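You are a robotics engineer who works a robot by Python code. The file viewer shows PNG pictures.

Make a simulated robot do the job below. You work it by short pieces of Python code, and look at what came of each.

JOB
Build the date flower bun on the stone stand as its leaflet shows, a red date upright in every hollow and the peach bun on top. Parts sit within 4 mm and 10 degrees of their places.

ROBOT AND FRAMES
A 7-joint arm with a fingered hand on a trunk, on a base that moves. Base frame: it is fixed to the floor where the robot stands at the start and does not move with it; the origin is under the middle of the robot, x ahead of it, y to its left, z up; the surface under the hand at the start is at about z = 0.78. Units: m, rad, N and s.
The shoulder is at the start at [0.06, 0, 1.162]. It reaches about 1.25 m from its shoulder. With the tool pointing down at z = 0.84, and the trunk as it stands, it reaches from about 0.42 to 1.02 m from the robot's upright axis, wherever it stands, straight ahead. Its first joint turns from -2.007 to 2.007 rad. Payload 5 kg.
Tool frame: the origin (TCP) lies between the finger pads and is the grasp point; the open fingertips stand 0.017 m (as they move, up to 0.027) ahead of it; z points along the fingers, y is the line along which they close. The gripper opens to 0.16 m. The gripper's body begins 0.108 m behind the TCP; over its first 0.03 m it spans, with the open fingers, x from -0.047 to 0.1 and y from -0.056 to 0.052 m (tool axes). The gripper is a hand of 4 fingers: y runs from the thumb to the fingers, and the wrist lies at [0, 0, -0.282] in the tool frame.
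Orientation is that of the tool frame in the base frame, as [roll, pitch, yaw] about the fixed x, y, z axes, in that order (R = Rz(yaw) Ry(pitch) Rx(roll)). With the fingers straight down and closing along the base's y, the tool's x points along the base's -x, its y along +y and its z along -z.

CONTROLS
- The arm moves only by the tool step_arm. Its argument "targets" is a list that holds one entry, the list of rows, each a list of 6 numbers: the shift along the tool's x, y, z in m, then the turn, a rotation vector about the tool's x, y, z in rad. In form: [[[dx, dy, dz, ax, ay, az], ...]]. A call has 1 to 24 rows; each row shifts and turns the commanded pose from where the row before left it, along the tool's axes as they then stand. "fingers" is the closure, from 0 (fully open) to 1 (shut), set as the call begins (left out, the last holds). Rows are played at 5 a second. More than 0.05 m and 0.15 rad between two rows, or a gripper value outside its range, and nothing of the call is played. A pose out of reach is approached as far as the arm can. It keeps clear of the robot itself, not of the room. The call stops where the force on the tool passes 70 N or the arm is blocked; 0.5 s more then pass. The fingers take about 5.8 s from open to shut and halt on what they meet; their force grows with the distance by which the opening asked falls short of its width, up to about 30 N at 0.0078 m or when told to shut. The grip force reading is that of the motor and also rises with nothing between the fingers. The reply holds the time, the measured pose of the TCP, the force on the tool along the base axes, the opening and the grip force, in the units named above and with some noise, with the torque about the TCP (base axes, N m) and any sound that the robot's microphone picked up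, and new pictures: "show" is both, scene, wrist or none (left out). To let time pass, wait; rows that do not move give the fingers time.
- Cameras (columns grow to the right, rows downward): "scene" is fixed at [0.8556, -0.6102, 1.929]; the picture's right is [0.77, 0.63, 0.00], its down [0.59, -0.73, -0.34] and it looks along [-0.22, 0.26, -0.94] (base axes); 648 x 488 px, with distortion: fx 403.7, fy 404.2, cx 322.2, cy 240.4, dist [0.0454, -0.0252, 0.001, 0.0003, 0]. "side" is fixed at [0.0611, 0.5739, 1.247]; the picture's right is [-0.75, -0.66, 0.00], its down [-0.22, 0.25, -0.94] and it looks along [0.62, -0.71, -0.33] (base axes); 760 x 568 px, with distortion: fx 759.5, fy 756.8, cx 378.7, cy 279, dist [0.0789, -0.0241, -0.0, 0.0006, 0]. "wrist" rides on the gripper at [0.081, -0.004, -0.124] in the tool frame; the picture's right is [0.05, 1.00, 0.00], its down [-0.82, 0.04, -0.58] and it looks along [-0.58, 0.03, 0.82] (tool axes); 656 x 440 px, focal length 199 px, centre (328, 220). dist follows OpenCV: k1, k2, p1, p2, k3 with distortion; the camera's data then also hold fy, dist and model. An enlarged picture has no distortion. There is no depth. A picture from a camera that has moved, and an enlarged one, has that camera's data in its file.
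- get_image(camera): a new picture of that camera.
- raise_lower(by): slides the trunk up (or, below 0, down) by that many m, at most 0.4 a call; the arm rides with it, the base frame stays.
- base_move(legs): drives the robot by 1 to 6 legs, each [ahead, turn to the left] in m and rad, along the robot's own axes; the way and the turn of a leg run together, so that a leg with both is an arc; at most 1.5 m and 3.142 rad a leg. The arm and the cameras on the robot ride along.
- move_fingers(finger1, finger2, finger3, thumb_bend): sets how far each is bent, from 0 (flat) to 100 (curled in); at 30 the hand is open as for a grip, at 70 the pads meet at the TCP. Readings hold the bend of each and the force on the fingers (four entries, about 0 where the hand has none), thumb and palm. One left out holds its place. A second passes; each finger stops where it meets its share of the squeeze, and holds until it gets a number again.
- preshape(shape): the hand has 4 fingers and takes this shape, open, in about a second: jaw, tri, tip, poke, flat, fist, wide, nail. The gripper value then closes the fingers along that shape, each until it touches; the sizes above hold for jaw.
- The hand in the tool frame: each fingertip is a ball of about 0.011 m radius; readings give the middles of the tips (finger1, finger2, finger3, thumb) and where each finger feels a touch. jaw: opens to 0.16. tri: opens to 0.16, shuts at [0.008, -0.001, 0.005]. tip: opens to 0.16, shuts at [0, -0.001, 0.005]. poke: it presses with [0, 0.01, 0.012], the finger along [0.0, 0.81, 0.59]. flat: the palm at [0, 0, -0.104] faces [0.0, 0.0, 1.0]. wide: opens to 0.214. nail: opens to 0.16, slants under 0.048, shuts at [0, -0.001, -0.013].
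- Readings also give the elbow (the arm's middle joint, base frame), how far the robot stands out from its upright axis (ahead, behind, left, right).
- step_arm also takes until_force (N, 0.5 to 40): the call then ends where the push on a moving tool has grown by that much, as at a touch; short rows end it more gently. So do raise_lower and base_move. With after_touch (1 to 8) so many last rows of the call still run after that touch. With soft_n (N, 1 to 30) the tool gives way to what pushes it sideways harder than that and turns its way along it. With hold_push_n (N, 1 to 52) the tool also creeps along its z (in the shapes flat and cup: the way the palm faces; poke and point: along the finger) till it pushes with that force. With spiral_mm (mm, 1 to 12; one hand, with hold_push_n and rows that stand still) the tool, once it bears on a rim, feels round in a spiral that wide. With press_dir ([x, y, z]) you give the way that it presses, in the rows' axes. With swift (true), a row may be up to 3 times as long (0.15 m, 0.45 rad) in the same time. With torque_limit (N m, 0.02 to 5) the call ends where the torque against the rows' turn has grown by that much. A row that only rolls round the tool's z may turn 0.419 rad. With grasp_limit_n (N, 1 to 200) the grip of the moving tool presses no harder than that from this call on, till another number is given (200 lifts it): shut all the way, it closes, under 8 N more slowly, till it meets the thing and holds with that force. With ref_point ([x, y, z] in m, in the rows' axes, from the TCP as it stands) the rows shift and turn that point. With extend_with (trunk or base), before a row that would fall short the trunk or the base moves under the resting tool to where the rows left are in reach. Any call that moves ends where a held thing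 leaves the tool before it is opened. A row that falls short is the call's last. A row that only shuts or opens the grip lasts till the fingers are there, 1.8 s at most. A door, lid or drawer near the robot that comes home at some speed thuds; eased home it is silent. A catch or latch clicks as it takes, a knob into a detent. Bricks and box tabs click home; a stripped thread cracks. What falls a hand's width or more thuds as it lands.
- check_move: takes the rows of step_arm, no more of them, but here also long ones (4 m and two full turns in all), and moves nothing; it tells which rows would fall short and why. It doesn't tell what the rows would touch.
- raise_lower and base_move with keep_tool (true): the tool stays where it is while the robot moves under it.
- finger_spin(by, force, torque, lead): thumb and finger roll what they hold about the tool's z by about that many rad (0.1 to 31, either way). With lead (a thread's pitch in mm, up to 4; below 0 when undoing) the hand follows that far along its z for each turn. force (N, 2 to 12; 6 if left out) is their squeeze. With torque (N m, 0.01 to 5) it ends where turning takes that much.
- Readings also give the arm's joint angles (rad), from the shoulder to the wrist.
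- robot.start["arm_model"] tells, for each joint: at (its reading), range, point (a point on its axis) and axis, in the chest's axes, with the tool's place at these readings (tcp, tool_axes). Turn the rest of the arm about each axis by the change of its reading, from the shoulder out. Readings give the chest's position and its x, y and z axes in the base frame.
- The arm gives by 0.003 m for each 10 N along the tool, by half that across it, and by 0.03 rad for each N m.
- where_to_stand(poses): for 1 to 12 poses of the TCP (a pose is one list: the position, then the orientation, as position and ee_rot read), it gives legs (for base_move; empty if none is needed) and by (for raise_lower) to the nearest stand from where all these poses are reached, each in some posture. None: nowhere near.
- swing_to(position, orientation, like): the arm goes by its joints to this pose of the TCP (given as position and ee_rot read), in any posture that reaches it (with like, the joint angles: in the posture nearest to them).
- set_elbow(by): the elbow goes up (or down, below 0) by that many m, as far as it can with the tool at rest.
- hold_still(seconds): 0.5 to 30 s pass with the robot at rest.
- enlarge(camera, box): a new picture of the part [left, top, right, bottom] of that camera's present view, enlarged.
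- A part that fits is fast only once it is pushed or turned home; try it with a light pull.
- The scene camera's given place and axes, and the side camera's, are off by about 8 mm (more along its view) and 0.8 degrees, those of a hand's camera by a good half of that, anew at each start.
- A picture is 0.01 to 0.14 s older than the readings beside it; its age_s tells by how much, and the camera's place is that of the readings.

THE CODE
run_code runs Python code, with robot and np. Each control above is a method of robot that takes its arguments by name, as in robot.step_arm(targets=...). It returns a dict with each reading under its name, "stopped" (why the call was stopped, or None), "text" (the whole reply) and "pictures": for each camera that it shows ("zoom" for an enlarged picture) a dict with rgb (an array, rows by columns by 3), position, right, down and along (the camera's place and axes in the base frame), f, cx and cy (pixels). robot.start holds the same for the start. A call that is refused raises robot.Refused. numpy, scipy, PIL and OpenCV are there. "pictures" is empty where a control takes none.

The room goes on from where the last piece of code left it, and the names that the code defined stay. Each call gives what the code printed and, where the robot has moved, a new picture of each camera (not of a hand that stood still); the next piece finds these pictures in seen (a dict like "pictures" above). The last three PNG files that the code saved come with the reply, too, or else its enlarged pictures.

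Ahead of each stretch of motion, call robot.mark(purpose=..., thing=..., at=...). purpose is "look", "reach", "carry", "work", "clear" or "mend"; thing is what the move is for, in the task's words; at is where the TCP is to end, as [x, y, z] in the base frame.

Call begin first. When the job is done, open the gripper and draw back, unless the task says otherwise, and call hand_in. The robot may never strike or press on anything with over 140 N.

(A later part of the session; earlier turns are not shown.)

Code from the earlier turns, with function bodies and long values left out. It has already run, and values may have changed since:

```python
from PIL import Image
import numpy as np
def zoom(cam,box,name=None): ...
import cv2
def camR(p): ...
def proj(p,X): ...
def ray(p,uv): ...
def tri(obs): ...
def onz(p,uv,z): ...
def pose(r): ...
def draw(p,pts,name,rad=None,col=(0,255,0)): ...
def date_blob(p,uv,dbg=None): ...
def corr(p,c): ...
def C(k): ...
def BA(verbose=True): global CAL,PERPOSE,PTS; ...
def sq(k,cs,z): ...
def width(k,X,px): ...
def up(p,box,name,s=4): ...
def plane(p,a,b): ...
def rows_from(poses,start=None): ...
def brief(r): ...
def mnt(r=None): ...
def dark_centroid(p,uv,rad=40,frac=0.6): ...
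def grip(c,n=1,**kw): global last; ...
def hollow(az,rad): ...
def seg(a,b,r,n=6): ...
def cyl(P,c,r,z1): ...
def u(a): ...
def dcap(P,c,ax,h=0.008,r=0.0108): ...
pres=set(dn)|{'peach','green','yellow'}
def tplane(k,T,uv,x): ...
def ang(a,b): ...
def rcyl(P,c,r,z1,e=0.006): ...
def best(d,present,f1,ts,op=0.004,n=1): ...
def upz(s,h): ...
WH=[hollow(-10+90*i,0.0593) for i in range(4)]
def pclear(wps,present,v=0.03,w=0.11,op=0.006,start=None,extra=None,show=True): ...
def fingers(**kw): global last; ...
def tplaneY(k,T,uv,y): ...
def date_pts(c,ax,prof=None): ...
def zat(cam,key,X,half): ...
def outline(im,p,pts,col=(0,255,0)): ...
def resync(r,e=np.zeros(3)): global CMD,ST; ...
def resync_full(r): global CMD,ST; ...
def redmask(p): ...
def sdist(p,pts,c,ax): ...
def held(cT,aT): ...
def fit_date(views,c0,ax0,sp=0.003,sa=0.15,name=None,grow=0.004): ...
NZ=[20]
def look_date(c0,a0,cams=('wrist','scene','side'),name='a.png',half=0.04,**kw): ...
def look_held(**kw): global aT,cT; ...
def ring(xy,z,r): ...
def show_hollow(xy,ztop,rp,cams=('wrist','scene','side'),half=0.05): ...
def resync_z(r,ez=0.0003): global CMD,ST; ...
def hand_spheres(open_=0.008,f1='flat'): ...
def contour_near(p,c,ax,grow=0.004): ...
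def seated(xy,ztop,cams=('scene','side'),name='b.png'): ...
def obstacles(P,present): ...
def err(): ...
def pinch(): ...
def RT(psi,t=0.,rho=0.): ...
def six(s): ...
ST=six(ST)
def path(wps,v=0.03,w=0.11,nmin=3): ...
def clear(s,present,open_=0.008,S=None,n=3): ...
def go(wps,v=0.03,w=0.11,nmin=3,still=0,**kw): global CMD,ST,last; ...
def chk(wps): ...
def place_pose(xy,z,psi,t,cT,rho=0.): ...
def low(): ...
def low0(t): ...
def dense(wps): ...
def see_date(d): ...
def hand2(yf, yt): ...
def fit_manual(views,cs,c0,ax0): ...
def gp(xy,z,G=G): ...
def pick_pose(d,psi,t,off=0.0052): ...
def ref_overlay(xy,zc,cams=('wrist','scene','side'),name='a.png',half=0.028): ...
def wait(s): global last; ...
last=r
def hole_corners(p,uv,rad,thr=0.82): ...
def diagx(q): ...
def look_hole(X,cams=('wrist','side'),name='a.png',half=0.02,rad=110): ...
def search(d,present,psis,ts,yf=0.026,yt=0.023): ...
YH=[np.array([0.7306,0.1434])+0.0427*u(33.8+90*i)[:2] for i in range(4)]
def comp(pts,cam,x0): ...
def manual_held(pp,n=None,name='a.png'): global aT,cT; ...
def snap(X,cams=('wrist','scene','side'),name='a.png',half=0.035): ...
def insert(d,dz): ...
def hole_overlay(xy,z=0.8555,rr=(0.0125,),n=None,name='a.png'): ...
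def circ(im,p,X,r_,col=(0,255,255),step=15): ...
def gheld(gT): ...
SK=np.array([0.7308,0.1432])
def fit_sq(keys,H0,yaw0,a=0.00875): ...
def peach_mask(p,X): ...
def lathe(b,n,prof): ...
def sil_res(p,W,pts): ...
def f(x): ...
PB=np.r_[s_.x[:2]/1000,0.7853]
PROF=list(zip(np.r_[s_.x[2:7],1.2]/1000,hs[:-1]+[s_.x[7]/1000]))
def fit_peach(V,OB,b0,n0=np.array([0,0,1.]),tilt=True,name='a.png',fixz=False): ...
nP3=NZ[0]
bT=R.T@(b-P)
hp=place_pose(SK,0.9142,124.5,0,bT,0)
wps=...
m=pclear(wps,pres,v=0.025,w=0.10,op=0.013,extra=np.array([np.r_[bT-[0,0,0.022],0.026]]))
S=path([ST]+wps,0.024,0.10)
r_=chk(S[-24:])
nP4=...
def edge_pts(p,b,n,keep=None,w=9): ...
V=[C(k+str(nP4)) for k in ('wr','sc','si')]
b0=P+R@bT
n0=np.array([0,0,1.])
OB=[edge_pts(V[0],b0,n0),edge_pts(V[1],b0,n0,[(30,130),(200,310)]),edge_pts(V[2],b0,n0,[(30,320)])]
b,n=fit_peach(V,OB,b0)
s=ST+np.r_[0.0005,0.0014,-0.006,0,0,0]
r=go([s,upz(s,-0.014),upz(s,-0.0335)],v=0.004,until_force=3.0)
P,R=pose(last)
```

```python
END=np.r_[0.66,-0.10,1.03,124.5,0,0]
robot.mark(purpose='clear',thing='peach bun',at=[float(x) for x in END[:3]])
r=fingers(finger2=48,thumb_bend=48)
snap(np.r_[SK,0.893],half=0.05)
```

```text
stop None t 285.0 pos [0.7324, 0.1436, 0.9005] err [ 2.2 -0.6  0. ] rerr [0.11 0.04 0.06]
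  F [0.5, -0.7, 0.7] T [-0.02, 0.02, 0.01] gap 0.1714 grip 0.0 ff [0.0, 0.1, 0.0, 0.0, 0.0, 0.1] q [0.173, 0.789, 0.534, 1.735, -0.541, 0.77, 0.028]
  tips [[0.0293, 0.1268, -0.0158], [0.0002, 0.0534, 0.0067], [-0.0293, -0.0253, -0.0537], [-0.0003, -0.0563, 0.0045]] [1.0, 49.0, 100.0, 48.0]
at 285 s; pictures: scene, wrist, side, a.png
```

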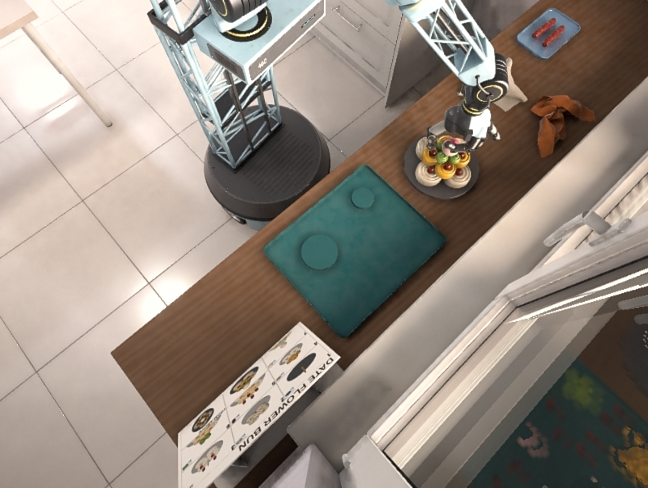

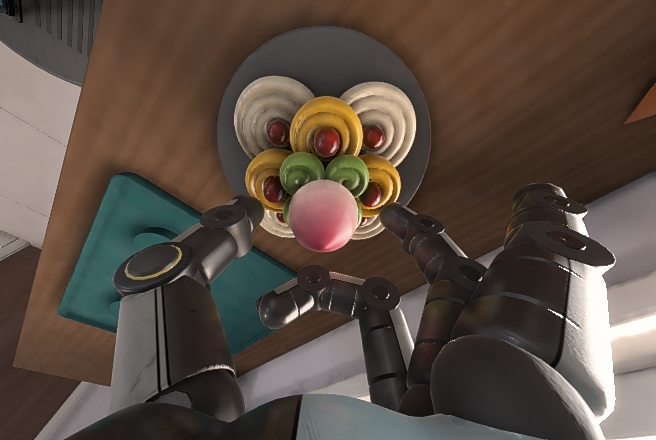

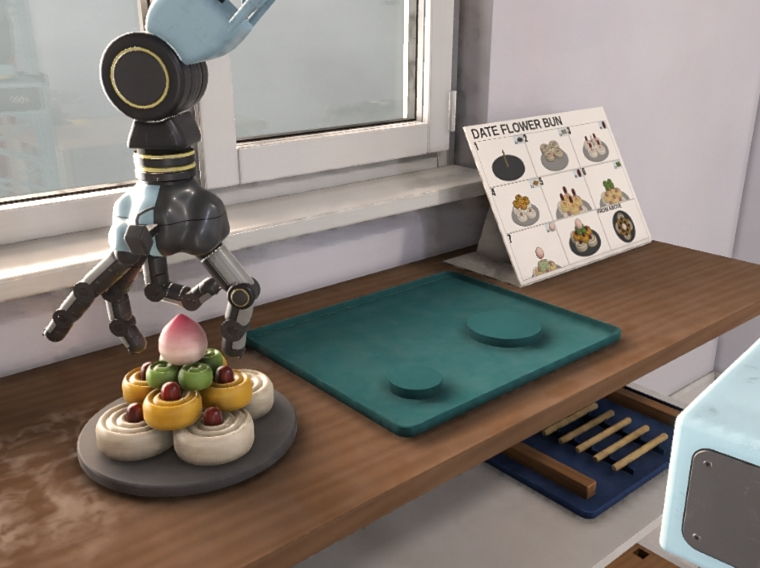

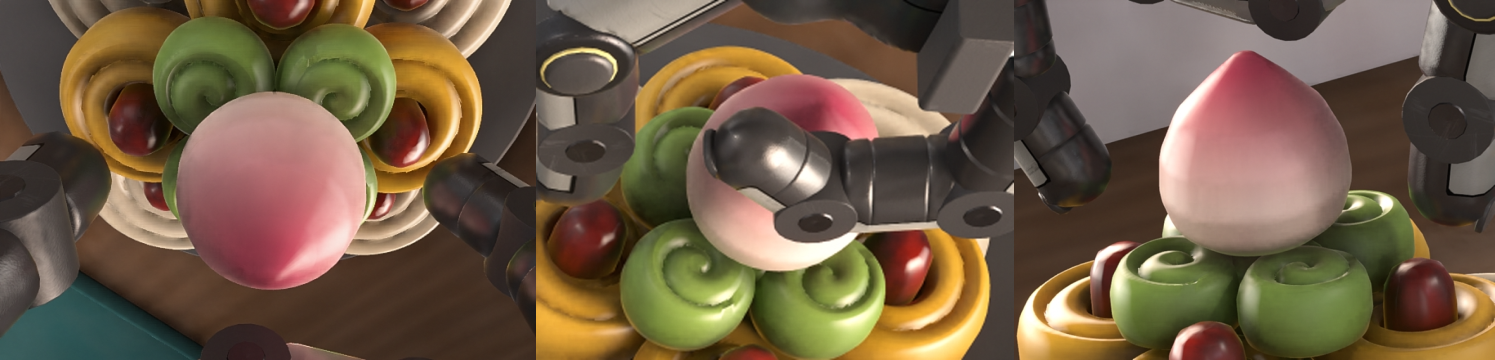

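```python
END=np.r_[0.68,-0.08,1.02,112,0,0]
wps=[upz(ST,0.045),upz(ST,0.085),np.r_[0.715,0.08,1.02,121,0,0],END]
robot.mark(purpose='clear',thing='peach bun',at=[float(x) for x in END[:3]])
r=go(wps,v=0.024,w=0.1)
X=np.r_[SK,0.86]
for cam,nm in (('scene','a.png'),('side','b.png'),('wrist','c.png')):
    Image.fromarray(zat(cam,cam[:2]+'_fin',X,0.135)['rgb']).save(nm)
```

```text
stop None t 288.6 pos [0.6799, -0.0813, 1.0206] err [-0.1 -1.3  0.6] rerr [ 0.04 -0.27 -0.22]
  F [0.5, -0.6, 0.0] T [0.0, 0.03, -0.01] gap 0.1714 grip 0.1 ff [0.0, 0.0, 0.1, 0.0, 0.0, 0.0] q [0.574, 0.525, 0.572, 1.873, -0.374, 0.846, -0.195]
at 289 s; pictures: scene, wrist, side, a.png, b.png, c.png
```

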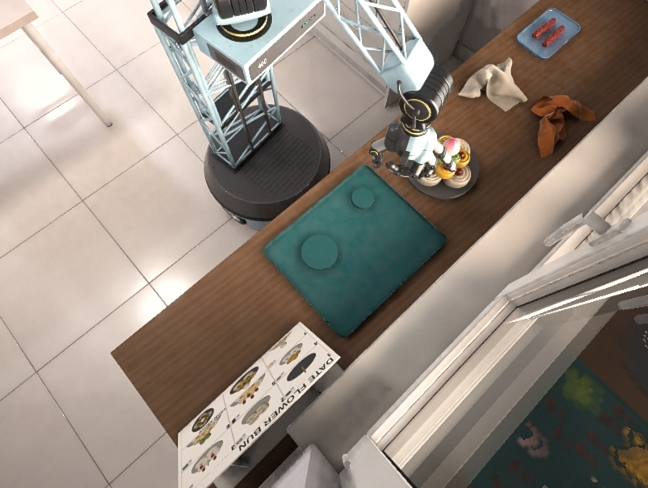

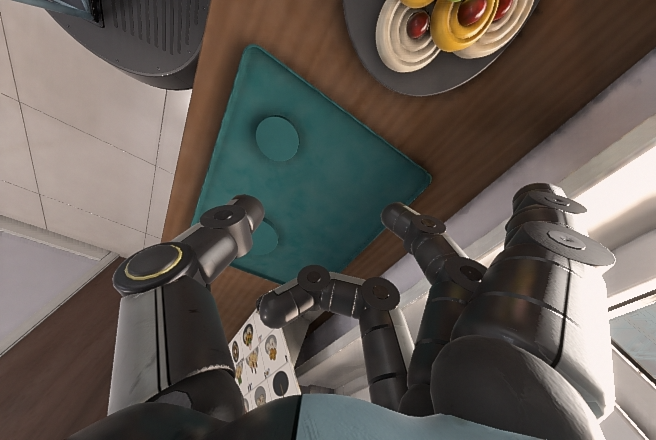

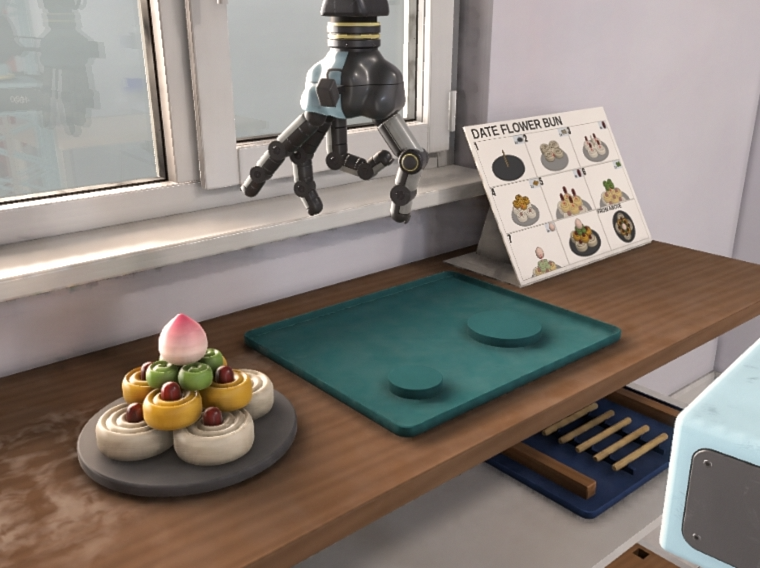

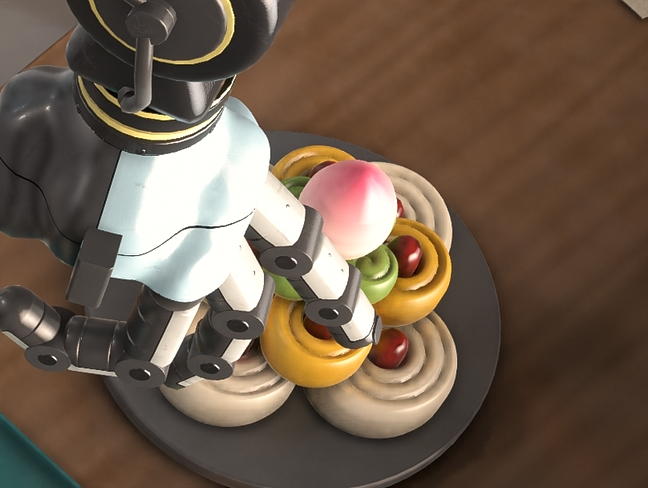

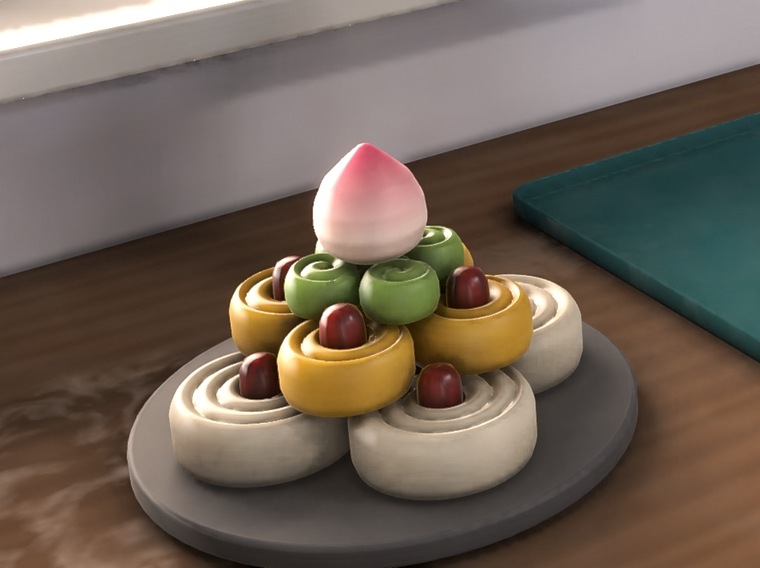

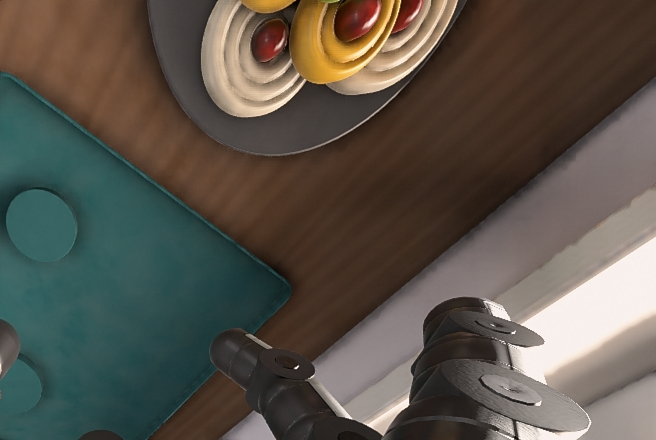

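```python
p=zat('side','si_f2',np.r_[SK,0.87],0.085); p=C('si_f2'); im=p['rgb'].copy(); dz=np.array([0,0,-1.])
for i in (0,1,2): outline(im,p,date_pts(np.r_[YH[i],0.8535],dz),(0,200,255))
for i in (1,2): outline(im,p,date_pts(np.r_[WH[i][:2],0.826],dz),(0,200,255))
outline(im,p,lathe(np.r_[SK,0.878],-dz,PROF),(0,200,255)); Image.fromarray(im).save('a.png')
p=zat('scene','sc_f2',np.r_[SK,0.86],0.085); p=C('sc_f2'); im=p['rgb'].copy()
for i in range(4): outline(im,p,date_pts(np.r_[YH[i],0.8535],dz),(0,200,255)); outline(im,p,date_pts(np.r_[WH[i][:2],0.826],dz),(0,200,255))
outline(im,p,lathe(np.r_[SK,0.878],-dz,PROF),(0,200,255))
p=zat('wrist','wr_f2',np.r_[WH[3][:2],0.83]+[0.02,0,0],0.05); p=C('wr_f2'); im2=p['rgb'].copy()
outline(im2,p,date_pts(np.r_[YH[3],0.8535],dz),(0,200,255)); outline(im2,p,date_pts(np.r_[WH[3][:2],0.826],dz),(0,200,255))
Image.fromarray(np.hstack([im,cv2.resize(im2,(728,488))])).save('b.png')
V=[C('si_f2'),C('sc_f2')]; b0=np.r_[SK,0.878]
b,n=fit_peach(V,[edge_pts(V[0],b0,-dz,w=6),edge_pts(V[1],b0,-dz,[(0,170),(270,360)],w=6)],b0,name='c.png'); print(b-b0)
```

```text
base [0.7285 0.1453 0.8781] axis [ 0.114  -0.0965  0.9888] tilt 8.6 res 0.79
[-0.0023  0.0021  0.0001]
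at 289 s; pictures: a.png, b.png, c.png
```

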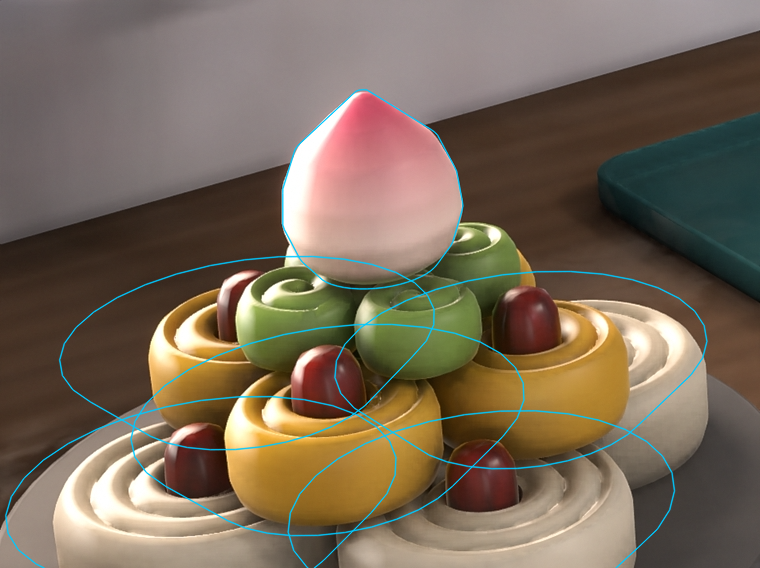

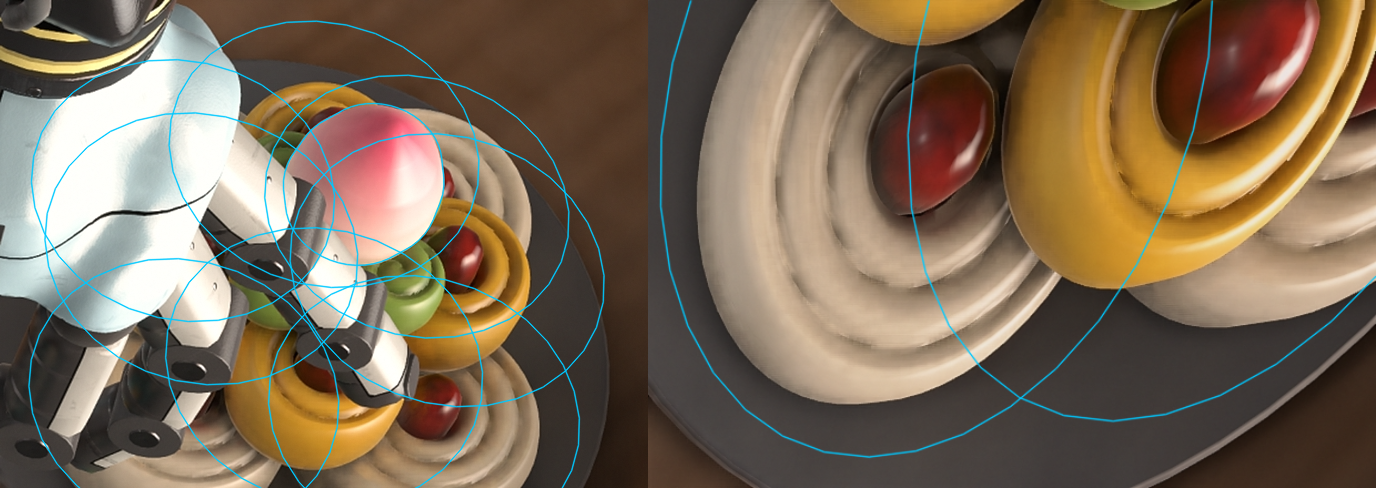

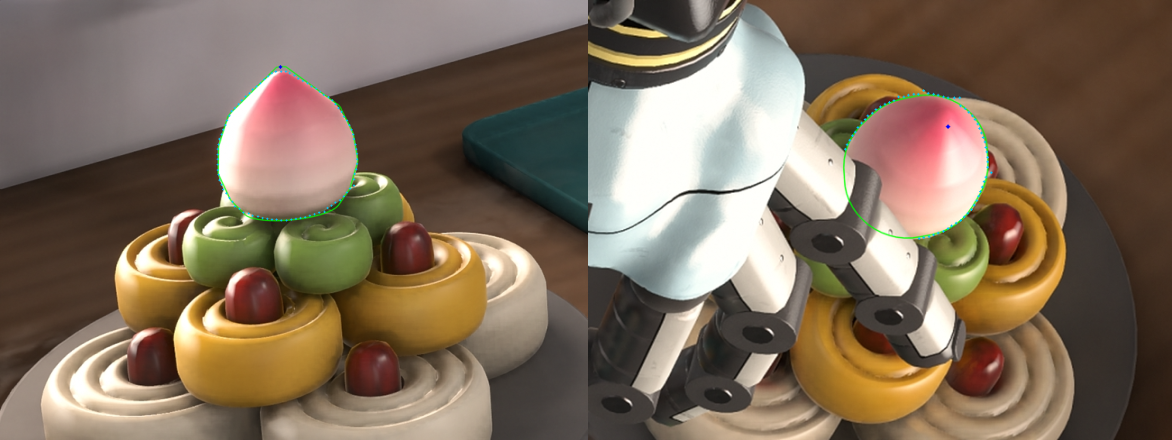

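```python
DP=[(0.004,-0.017),(0.008,-0.0145),(0.0100,-0.009),(0.0103,0),(0.0100,0.009),(0.008,0.0145),(0.004,0.017)]; up=np.array([0,0,1.])
ims=[]
for k,ys,ws in (('si_f2',(0,1,2),(1,2)),('sc_f2',(0,3),(0,)),('wr_f2',(3,),(3,))):
    p=C(k); im=p['rgb'].copy()
    for i in ys: outline(im,p,lathe(np.r_[YH[i],0.8535],up,DP),(0,200,255))
    for i in ws: outline(im,p,lathe(np.r_[WH[i][:2],0.826],up,DP),(0,200,255))
    ims.append(cv2.resize(im,(int(im.shape[1]*480/im.shape[0]),480),interpolation=cv2.INTER_AREA))
Image.fromarray(np.hstack(ims)).save('a.png')
ims=[]
for cam in ('scene','side'):
    zat(cam,cam[:2]+'_f3',np.r_[SK,0.912],0.035); p=C(cam[:2]+'_f3'); im=p['rgb'].copy(); q=proj(p,np.r_[SK,0.9325])[0]; cv2.circle(im,(int(q[0]),int(q[1])),3,(0,0,255),-1)
    circ(im,p,np.r_[SK,0.9325],0.0545*np.sin(np.radians(10)),(0,120,255),10); ims.append(cv2.resize(im,(int(im.shape[1]*488/im.shape[0]),488),interpolation=cv2.INTER_AREA))
Image.fromarray(np.hstack(ims)).save('b.png')
```

```text
at 289 s; pictures: a.png, b.png
```

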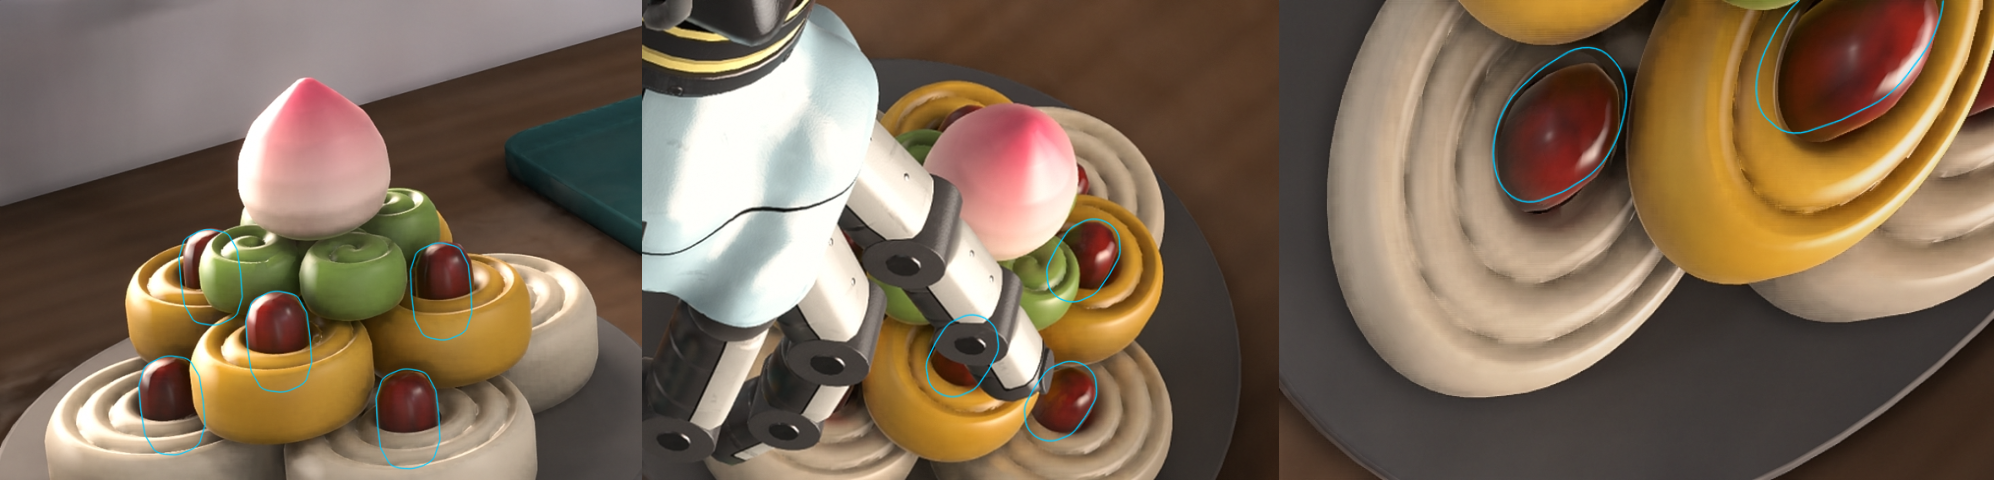

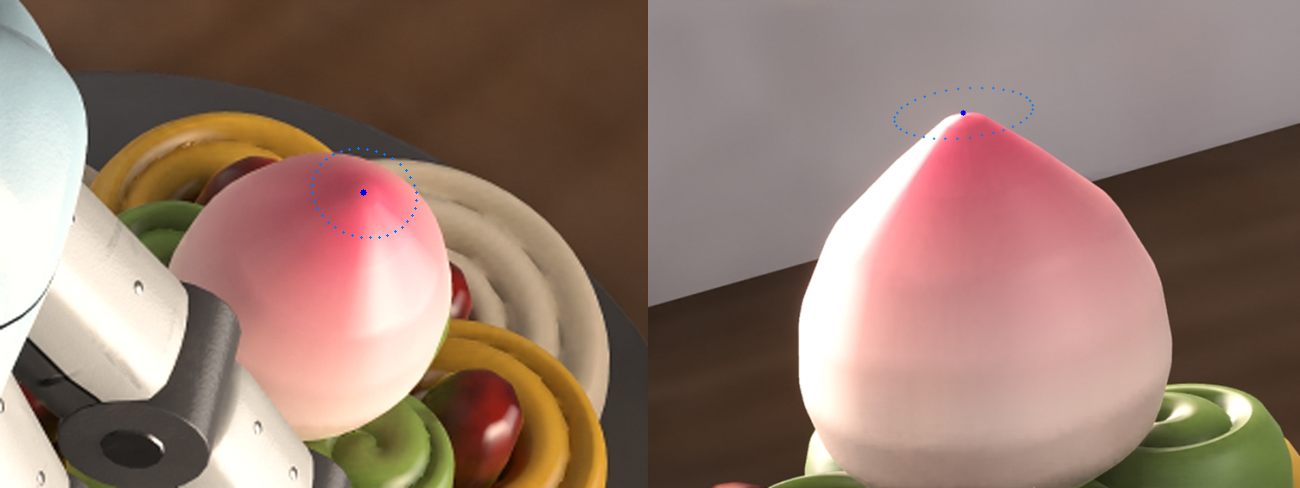

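Request:
hand_in()

```text
Handed in.
```

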